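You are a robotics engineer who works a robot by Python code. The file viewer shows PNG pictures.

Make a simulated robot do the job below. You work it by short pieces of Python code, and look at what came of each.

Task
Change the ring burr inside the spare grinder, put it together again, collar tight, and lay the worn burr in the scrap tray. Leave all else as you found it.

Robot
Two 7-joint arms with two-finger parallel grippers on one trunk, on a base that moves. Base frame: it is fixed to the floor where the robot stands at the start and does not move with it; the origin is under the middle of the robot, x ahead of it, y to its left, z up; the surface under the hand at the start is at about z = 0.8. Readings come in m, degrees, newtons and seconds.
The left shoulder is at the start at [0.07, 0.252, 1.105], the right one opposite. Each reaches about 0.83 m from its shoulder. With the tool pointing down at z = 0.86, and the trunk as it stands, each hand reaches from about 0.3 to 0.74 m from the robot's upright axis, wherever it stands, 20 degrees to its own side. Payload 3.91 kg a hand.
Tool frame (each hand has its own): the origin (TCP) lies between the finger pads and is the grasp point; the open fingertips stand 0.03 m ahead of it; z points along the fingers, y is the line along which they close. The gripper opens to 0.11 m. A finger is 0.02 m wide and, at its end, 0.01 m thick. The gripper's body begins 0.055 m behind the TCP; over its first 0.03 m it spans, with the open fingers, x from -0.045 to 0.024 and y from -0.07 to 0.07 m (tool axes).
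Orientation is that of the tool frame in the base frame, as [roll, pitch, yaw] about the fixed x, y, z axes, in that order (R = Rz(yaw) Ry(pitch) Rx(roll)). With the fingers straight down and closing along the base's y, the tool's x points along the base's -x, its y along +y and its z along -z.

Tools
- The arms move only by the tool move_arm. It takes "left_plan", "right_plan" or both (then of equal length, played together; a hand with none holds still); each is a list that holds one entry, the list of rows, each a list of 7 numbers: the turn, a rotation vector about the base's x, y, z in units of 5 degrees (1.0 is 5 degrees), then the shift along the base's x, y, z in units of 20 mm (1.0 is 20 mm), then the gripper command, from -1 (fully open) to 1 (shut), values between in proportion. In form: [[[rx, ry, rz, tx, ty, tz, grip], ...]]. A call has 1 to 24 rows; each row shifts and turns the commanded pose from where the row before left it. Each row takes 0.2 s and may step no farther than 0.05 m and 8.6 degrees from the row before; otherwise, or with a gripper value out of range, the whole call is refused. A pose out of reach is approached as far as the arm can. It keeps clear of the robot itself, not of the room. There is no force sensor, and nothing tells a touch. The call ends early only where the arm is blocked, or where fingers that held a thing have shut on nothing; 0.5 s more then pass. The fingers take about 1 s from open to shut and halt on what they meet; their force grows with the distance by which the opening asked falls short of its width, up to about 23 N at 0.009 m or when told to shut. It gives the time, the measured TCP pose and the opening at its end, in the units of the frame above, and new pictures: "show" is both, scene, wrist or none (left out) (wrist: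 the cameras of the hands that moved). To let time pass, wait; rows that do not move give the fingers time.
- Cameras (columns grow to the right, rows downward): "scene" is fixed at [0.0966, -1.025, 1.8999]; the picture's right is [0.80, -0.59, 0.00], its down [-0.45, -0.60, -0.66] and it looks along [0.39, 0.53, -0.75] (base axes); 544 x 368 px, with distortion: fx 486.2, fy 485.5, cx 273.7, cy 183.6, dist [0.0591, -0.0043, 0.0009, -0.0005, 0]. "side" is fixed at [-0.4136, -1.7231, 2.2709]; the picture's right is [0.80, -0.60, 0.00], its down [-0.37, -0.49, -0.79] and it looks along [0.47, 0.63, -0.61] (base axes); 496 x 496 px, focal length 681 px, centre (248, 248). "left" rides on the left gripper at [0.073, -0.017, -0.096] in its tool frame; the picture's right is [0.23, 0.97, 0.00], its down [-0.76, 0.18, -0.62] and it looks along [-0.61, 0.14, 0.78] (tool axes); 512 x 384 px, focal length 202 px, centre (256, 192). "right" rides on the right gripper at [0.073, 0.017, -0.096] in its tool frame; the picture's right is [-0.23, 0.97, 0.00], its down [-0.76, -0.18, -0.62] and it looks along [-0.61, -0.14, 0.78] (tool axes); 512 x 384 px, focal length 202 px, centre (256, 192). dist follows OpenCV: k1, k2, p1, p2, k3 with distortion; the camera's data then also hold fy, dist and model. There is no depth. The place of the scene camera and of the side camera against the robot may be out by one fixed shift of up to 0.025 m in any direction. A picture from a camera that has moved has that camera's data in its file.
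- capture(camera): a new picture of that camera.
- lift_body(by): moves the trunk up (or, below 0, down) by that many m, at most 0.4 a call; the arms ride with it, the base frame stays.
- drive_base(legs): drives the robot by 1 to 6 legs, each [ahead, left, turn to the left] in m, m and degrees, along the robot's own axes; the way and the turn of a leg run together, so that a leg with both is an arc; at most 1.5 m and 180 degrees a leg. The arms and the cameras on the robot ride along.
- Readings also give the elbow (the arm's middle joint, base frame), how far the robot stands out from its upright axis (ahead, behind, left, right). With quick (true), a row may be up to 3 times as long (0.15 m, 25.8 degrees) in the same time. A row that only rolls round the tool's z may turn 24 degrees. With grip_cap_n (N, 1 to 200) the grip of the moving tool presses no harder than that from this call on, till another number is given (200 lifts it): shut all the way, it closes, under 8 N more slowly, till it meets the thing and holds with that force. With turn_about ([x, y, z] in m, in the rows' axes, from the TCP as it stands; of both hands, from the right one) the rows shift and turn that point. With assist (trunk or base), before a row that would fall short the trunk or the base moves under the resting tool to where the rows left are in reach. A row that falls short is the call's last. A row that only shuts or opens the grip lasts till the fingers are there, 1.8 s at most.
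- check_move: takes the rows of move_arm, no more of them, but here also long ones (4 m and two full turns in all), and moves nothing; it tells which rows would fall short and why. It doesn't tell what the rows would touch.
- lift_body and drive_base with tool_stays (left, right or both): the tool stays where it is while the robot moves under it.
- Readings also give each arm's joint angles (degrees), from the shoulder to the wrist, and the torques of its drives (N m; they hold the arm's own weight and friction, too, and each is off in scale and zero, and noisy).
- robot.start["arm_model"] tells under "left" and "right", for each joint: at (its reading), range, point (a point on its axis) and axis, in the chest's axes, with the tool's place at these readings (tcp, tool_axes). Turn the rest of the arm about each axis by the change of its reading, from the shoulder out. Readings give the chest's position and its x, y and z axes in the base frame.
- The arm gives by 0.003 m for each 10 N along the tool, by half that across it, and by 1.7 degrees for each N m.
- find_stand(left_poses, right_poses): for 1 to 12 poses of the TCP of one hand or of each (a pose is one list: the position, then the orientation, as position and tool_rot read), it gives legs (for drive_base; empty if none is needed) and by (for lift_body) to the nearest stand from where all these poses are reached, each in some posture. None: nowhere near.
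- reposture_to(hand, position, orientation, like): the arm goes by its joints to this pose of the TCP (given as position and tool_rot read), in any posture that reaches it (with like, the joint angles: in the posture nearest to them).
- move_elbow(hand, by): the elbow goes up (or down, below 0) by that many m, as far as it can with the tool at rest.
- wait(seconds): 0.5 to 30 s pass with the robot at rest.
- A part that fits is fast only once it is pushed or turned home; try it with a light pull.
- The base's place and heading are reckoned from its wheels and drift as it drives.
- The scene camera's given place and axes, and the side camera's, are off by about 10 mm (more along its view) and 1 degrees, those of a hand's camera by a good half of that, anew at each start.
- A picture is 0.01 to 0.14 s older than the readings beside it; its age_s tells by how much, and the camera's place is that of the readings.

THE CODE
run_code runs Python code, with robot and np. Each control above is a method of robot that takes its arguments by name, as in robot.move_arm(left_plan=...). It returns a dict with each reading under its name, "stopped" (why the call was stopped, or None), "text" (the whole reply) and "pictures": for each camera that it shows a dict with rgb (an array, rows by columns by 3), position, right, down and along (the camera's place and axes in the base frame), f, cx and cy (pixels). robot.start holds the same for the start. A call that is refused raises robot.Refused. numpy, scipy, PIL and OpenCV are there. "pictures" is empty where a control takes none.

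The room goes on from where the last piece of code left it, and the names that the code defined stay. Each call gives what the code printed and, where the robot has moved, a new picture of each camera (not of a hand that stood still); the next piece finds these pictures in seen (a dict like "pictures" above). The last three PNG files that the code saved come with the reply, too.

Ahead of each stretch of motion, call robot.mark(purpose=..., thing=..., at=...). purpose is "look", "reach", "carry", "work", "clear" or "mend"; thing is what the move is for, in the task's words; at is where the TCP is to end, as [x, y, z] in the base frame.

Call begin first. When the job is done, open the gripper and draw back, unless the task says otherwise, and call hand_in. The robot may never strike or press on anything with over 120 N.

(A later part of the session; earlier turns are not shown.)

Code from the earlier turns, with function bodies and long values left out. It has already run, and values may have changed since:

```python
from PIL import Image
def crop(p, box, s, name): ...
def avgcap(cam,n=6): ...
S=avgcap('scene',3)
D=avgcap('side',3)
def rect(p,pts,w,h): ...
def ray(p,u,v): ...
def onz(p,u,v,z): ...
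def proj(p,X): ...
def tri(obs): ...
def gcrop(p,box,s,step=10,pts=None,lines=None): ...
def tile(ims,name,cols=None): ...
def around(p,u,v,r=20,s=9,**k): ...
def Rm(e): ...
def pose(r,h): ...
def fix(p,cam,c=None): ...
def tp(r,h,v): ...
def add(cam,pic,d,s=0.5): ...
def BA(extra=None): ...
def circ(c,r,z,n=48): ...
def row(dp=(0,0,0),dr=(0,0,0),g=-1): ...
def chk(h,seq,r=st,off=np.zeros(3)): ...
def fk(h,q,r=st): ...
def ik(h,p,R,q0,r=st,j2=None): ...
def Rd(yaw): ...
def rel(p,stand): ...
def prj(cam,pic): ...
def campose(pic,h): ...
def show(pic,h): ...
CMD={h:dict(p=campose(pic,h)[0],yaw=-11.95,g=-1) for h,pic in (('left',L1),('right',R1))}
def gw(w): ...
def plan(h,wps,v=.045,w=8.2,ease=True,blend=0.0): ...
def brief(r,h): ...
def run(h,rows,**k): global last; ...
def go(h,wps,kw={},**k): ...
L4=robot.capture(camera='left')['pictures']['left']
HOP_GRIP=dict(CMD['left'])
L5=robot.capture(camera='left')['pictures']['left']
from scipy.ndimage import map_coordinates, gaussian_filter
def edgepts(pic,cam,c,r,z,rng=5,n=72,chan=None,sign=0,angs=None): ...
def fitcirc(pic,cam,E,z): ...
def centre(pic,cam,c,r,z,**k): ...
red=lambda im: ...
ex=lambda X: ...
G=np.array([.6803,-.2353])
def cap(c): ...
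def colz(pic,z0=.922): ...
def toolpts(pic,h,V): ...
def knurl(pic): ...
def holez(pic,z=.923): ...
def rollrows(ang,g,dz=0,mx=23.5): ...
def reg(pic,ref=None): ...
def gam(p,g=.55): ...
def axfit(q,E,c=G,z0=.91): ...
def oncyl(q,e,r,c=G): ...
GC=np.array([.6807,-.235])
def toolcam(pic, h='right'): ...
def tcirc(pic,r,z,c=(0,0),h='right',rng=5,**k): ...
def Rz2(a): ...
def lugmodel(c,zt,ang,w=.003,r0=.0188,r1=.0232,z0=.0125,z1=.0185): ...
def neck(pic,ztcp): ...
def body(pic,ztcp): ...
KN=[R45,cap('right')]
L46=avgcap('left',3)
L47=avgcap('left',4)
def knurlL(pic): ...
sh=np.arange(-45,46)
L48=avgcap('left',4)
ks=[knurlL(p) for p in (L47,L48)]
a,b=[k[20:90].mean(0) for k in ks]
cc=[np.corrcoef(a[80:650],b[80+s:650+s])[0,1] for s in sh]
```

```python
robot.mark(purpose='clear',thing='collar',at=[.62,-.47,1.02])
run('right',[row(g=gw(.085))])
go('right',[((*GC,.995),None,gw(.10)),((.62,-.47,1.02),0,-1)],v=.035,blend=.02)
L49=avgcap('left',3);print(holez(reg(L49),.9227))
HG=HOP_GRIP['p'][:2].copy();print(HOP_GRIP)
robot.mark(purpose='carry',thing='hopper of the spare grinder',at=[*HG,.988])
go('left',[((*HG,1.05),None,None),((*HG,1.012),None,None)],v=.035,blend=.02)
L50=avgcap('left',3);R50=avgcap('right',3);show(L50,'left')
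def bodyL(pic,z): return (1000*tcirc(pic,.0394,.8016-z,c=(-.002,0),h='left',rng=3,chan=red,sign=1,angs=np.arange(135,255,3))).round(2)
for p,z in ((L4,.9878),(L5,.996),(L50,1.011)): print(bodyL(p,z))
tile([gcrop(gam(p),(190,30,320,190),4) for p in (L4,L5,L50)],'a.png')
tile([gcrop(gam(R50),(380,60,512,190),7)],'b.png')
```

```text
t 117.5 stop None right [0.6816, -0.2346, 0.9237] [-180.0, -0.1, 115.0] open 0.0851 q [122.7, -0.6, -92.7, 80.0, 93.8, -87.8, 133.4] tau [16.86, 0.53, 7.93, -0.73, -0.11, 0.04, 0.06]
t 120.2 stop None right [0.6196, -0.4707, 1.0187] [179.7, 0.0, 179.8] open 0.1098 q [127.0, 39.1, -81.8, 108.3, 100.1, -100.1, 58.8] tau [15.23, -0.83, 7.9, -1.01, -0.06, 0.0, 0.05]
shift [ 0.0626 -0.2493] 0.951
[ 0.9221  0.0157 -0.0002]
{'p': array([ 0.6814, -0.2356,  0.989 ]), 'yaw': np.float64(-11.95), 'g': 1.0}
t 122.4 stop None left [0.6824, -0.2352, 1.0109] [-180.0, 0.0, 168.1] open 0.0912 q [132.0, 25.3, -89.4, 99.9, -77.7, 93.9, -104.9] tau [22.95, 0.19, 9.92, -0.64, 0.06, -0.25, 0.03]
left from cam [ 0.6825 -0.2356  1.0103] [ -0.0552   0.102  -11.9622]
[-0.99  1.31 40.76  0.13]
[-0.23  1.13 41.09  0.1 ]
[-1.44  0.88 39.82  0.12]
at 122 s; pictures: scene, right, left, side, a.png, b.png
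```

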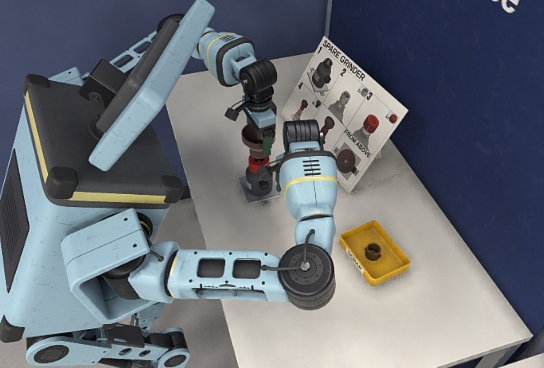

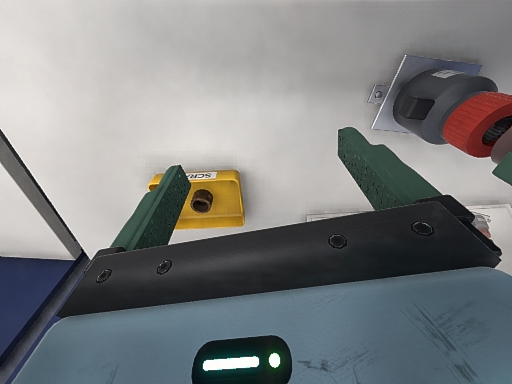

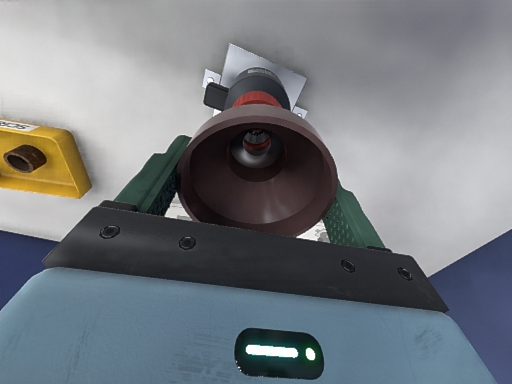

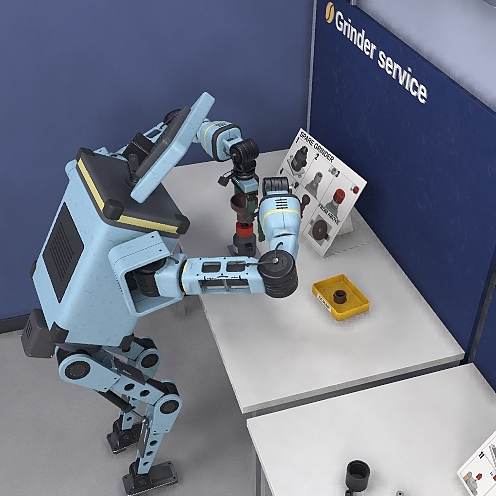

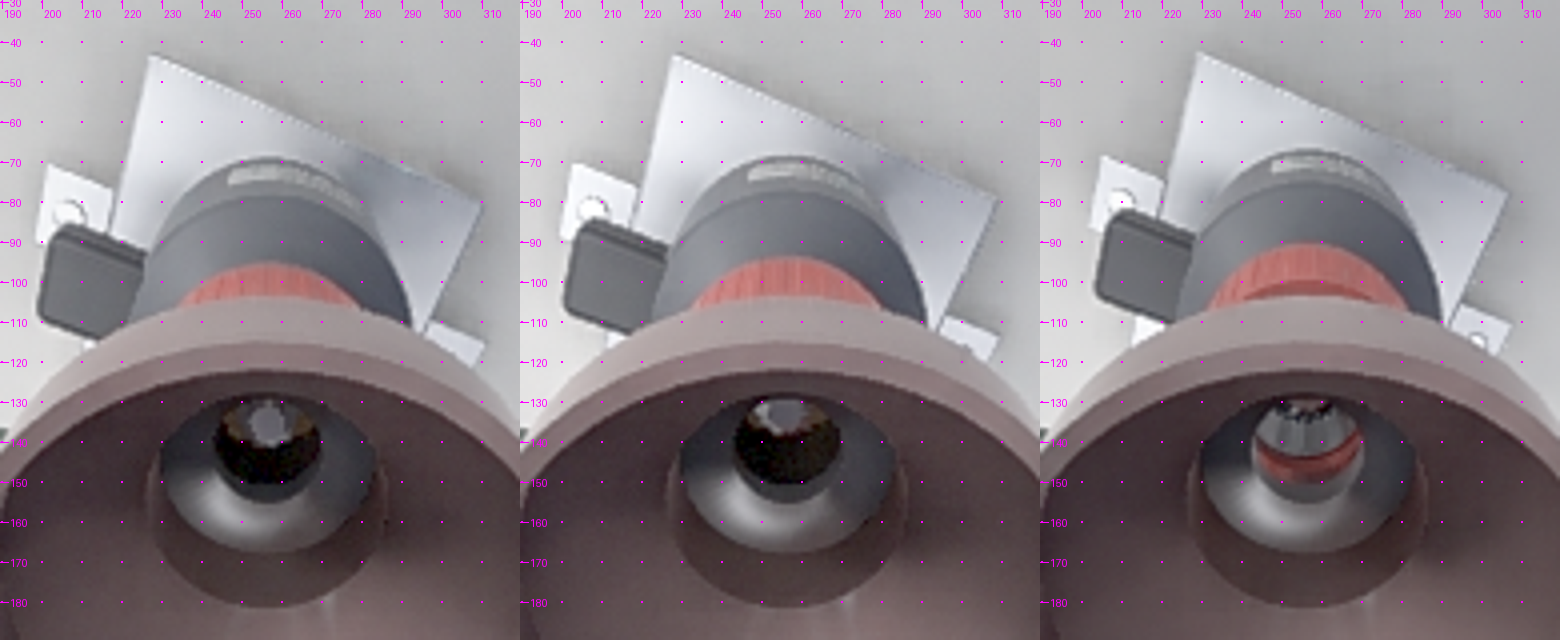

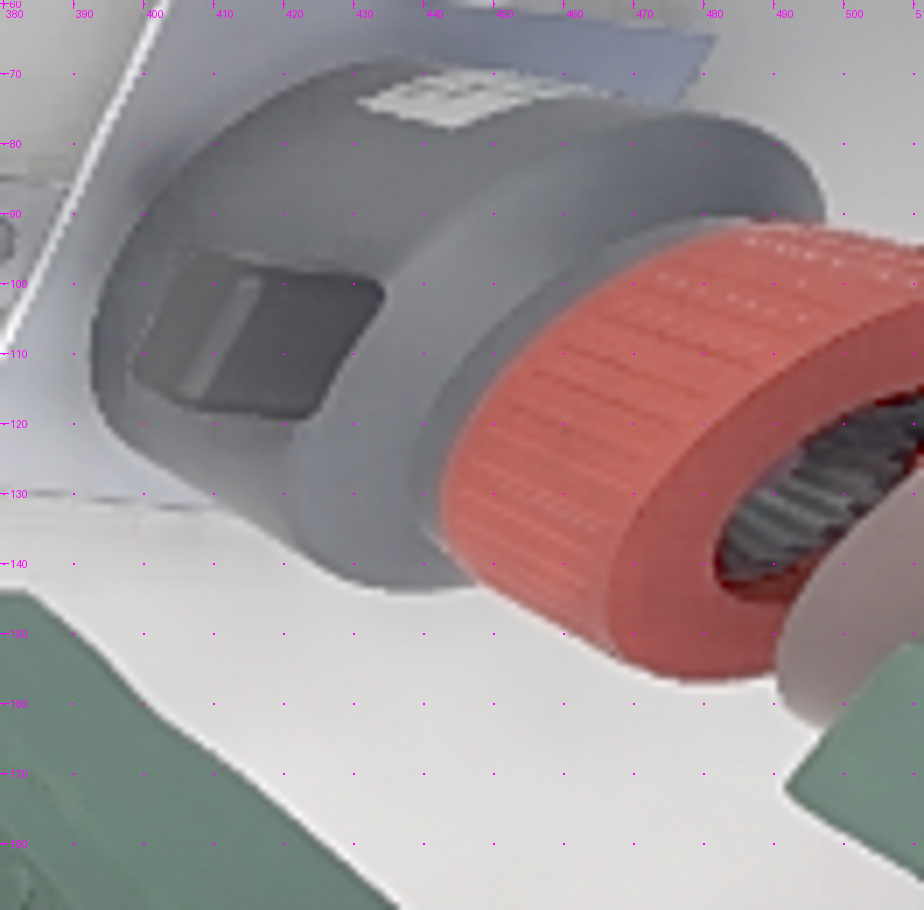

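```python
r=go('left',[((*HG,.989),None,None)],v=.007)
L51=avgcap('left',3);R51=avgcap('right',3);show(L51,'left')
assert r['left_position'][2]<.9905
robot.mark(purpose='work',thing='hopper of the spare grinder',at=[*HG,.987])
r=run('left',[row((0,0,-.0025),g=1)]*2)
L52=avgcap('left',3);R52=avgcap('right',3);show(L52,'left')
tile([gcrop(gam(p),(190,30,320,190),4) for p in (L4,L51,L52)],'a.png')
tile([gcrop(gam(p),(420,80,512,180),8) for p in (R51,R52)],'b.png')
```

```text
t 123.6 stop None left [0.6824, -0.235, 0.9895] [-180.0, 0.0, 168.1] open 0.0912 q [130.0, 25.6, -90.4, 100.9, -79.9, 92.2, -104.5] tau [20.98, -1.13, 8.41, -0.34, 0.01, -0.39, 0.09]
left from cam [ 0.6828 -0.2361  0.9888] [ -0.1055   0.1261 -11.8999]
t 124.2 stop None left [0.6823, -0.2361, 0.9887] [-180.0, 0.1, 168.1] open 0.0912 q [129.8, 25.5, -90.5, 100.8, -80.1, 92.2, -104.5] tau [16.44, -1.72, 5.45, -0.72, 0.07, -0.37, -0.07]
left from cam [ 0.6825 -0.2363  0.9886] [ -0.0881   0.0025 -11.9762]
at 124 s; pictures: scene, left, side, a.png, b.png
```

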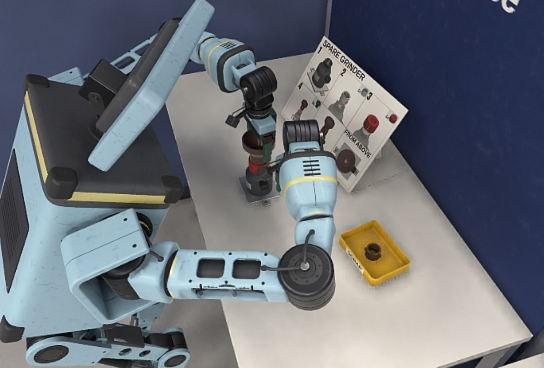

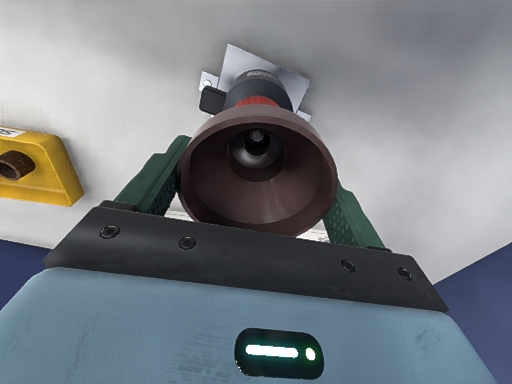

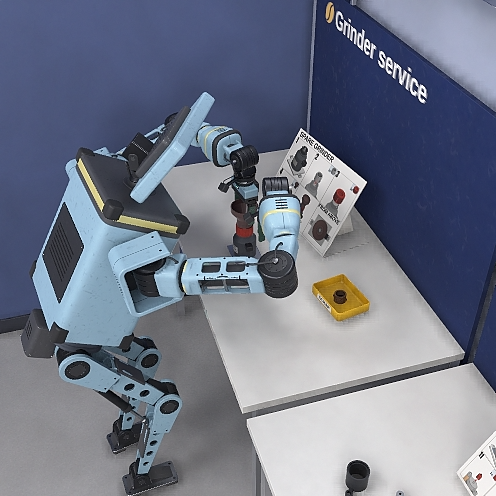

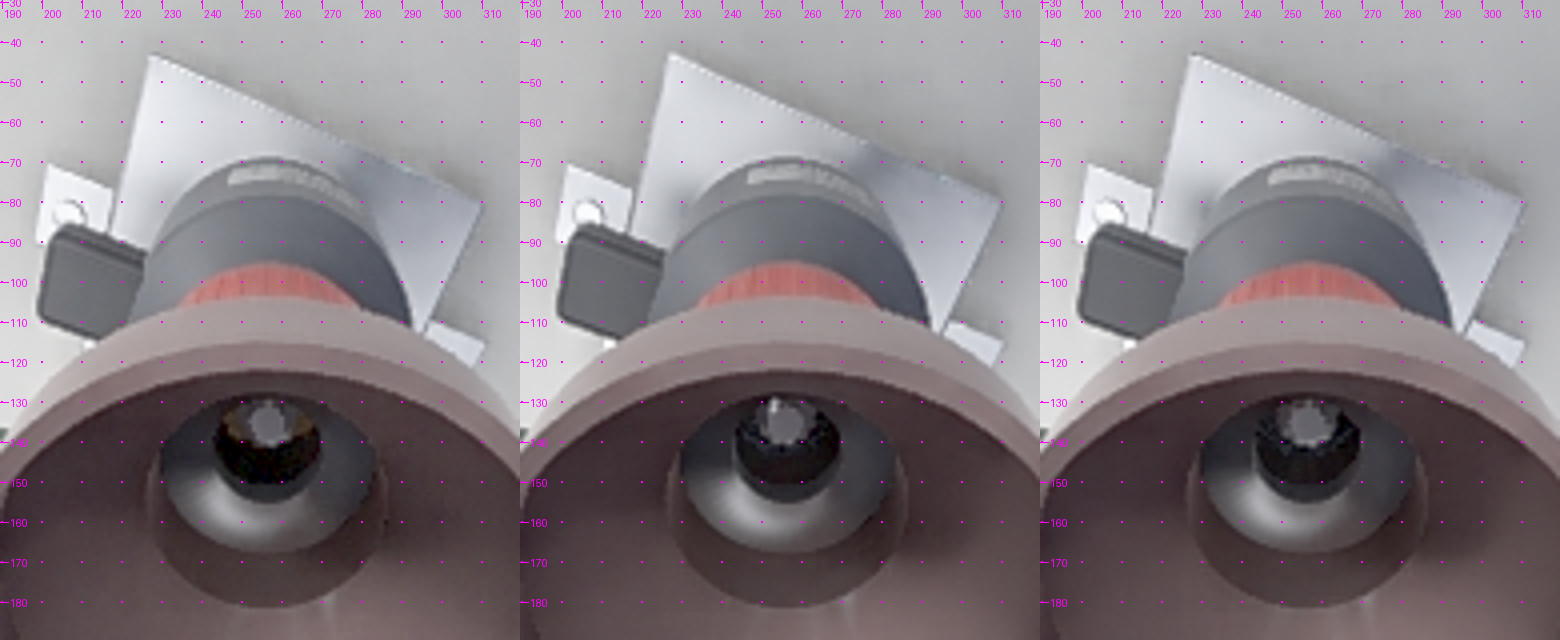

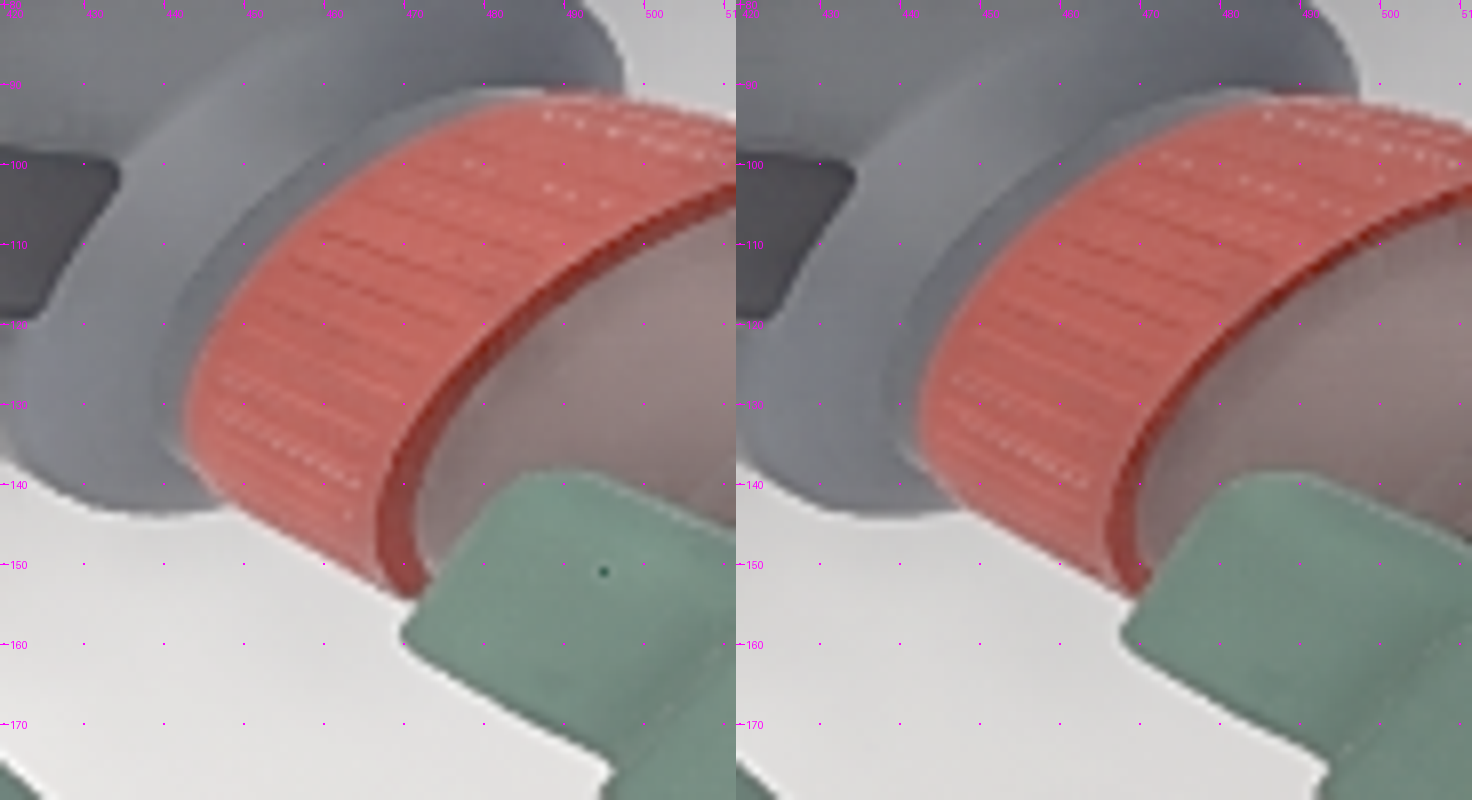

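```python
def gap(pic):
    q=fix(R52,'right');P_=dict(R52);P_['rgb']=pic['rgb'];an=np.arange(-170,-115,2.5)
    E1=edgepts(P_,'right',G,.029,.9222,rng=2.5,chan=lambda im:im[...,1],sign=1,angs=an)
    E2=edgepts(P_,'right',G,.0255,.9222,rng=4,chan=lambda im:im[...,1],sign=-1,angs=an)
    f=lambda E:np.median([np.linalg.norm(onz(q,*e,.9222)[:2]-G) for e in E])
    return round(1000*f(E1),2),round(1000*f(E2),2),round(1000*(f(E1)-f(E2)),2)
print(gap(R51),gap(R52))
robot.mark(purpose='work',thing='hopper of the spare grinder',at=[*HG,.989])
r=run('left',[row((0,0,.004),g=1),row((0,0,.0018),g=1),row((0,0,.001),g=1)])
L53=avgcap('left',3);R53=avgcap('right',3);show(L53,'left');print(gap(R53),CMD['left'])
tile([gcrop(gam(p),(450,90,512,170),8) for p in (R51,R52,R53)],'b.png')
```

```text
(np.float64(26.59), np.float64(22.22), np.float64(4.37)) (np.float64(26.62), np.float64(23.63), np.float64(3.0))
t 124.9 stop None left [0.6824, -0.2361, 0.9887] [-180.0, 0.0, 168.1] open 0.0912 q [129.8, 25.5, -90.4, 100.9, -80.0, 92.3, -104.5] tau [23.31, -0.12, 10.48, -0.41, 0.13, -0.23, -0.02]
left from cam [ 0.6826 -0.2363  0.9886] [ -0.0806   0.067  -11.9822]
(np.float64(26.59), np.float64(23.63), np.float64(2.96)) {'p': array([ 0.6814, -0.2356,  0.9908]), 'yaw': np.float64(-11.95), 'g': 1.0}
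at 125 s; pictures: scene, side, b.png
```

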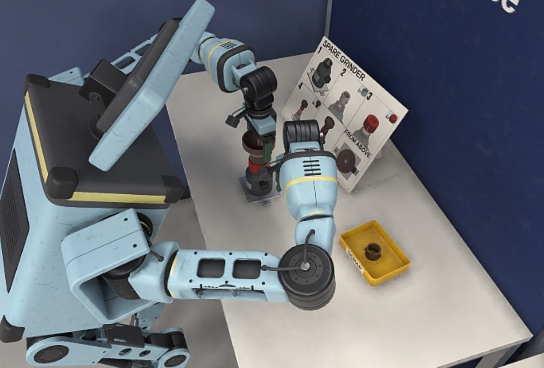

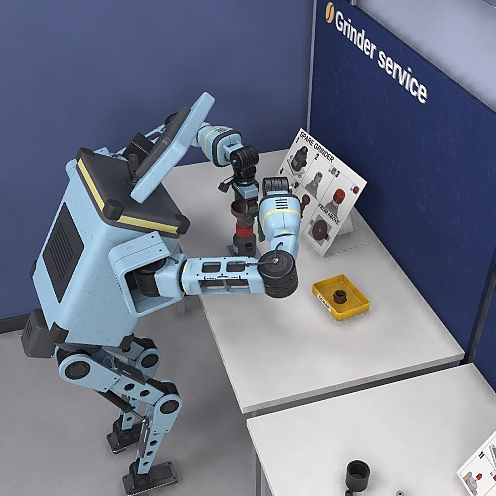

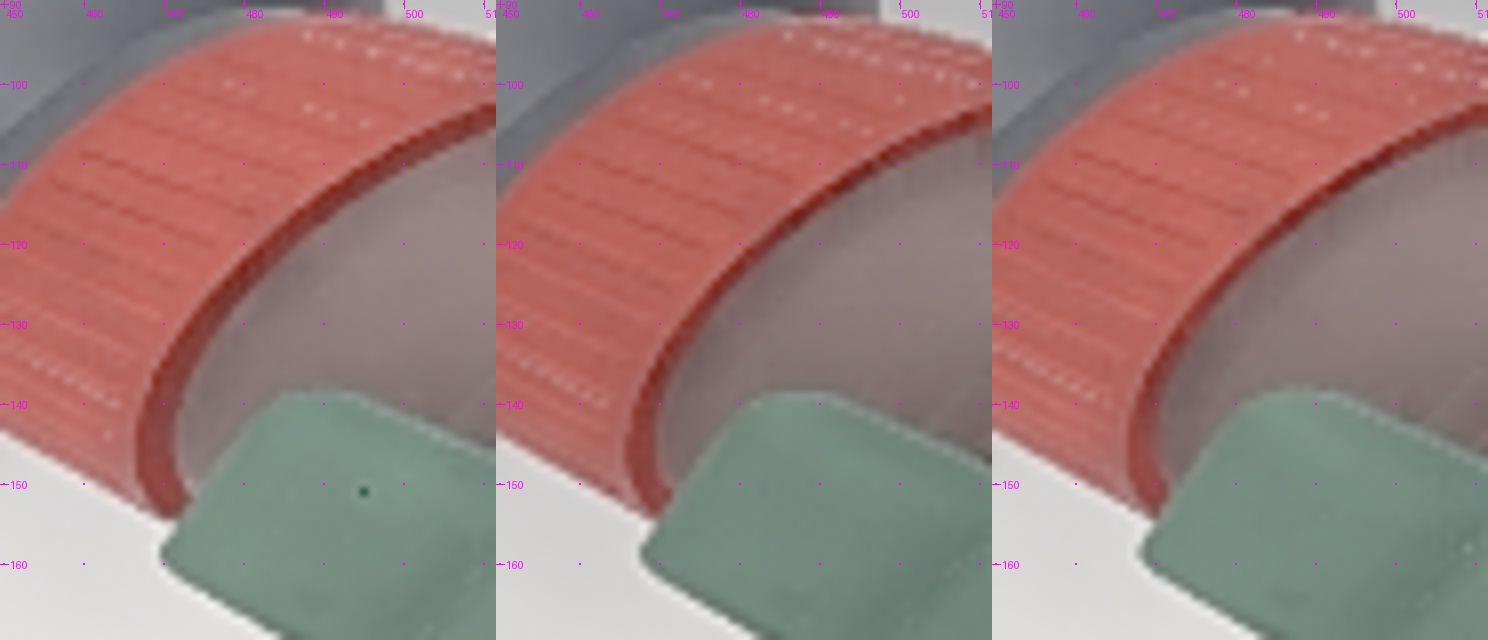

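```python
r=run('left',[row((0,0,.0008),g=1)])
R54=avgcap('right',3);g_=gap(R54);print(g_)
assert g_[2]<3.3
robot.mark(purpose='clear',thing='hopper of the spare grinder',at=[.62,-.10,1.10])
run('left',[row(g=-1)])
go('left',[((*HG,1.085),None,None),((.62,-.10,1.10),None,None)],v=.03,blend=.02)
R55=avgcap('right',3);print(gap(R55))
S55=avgcap('scene',3);D55=avgcap('side',3);L55=avgcap('left',3)
tile([gcrop(p,(230,115,290,215),7,step=0) for p in (S,S55)]+[gcrop(p,(215,180,275,280),7,step=0) for p in (D,D55)],'a.png')
tile([gcrop(p,(325,205,425,300),6,step=0) for p in (S,S55)],'b.png')
```

```text
t 125.2 stop None left [0.6824, -0.2361, 0.9887] [-180.0, 0.0, 168.1] open 0.0912 q [129.8, 25.5, -90.4, 100.9, -80.0, 92.3, -104.5] tau [25.99, 0.66, 11.48, -0.74, 0.21, 0.11, 0.04]
(np.float64(26.66), np.float64(23.78), np.float64(2.87))
t 125.8 stop None left [0.6837, -0.2362, 0.9916] [-180.0, 0.0, 168.1] open 0.1099 q [130.0, 25.5, -90.2, 100.7, -79.8, 92.5, -104.5] tau [22.4, -0.77, 9.92, -0.82, 0.16, -0.2, -0.01]
t 128.1 stop None left [0.6198, -0.0999, 1.0984] [-179.9, 0.1, 168.0] open 0.1099 q [141.5, 47.8, -81.1, 119.1, -64.1, 104.0, -104.2] tau [16.46, -2.29, 7.94, -1.73, 0.2, -0.05, 0.03]
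(np.float64(26.6), np.float64(23.65), np.float64(2.95))
at 128 s; pictures: scene, left, side, a.png, b.png
```

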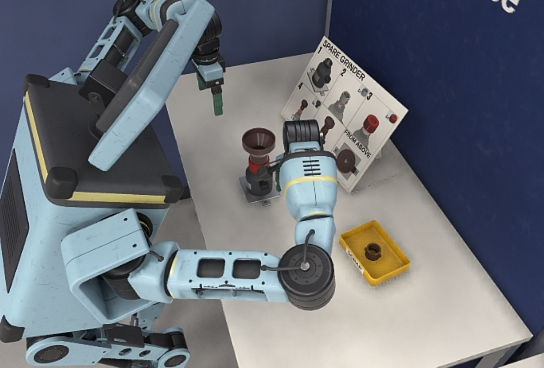

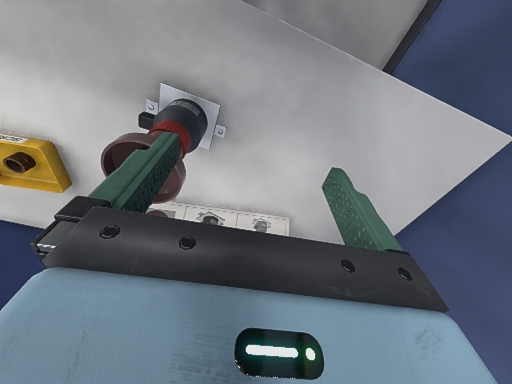

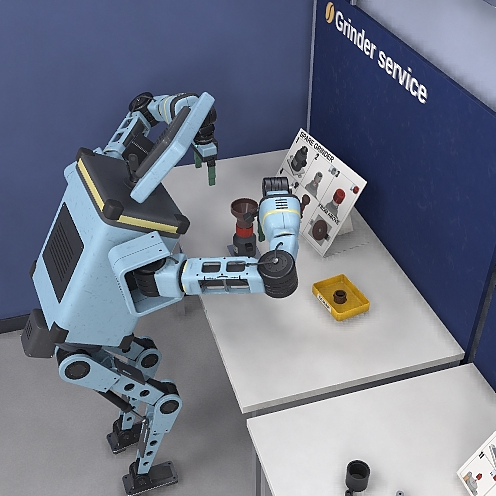

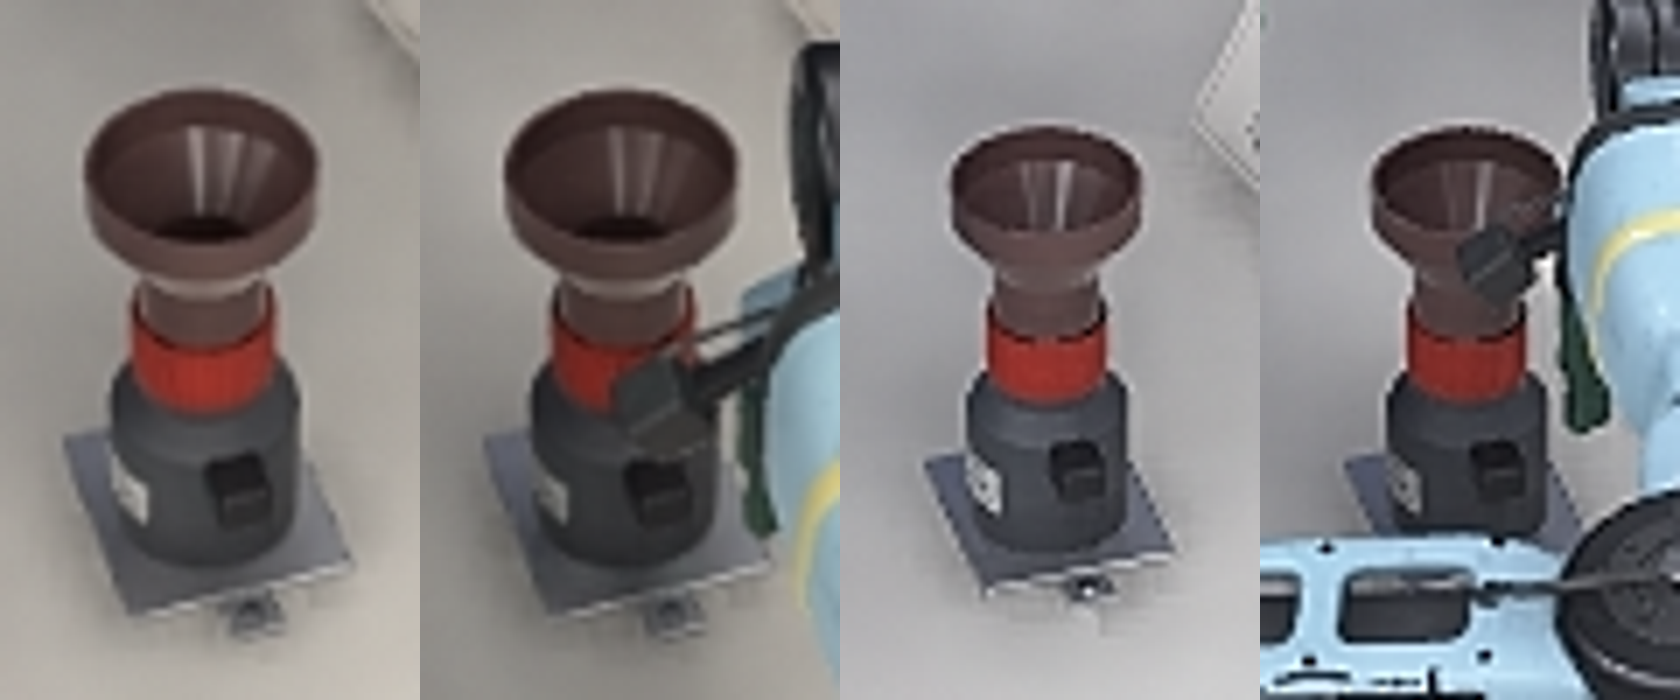

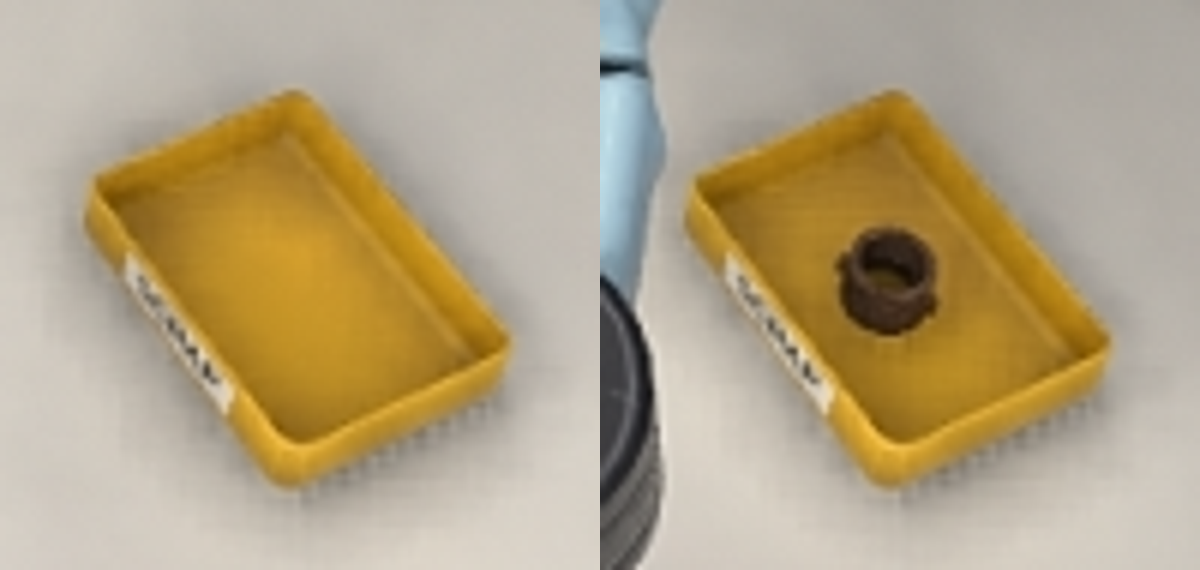

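Request:
hand_in()

```text
Handed in.
```

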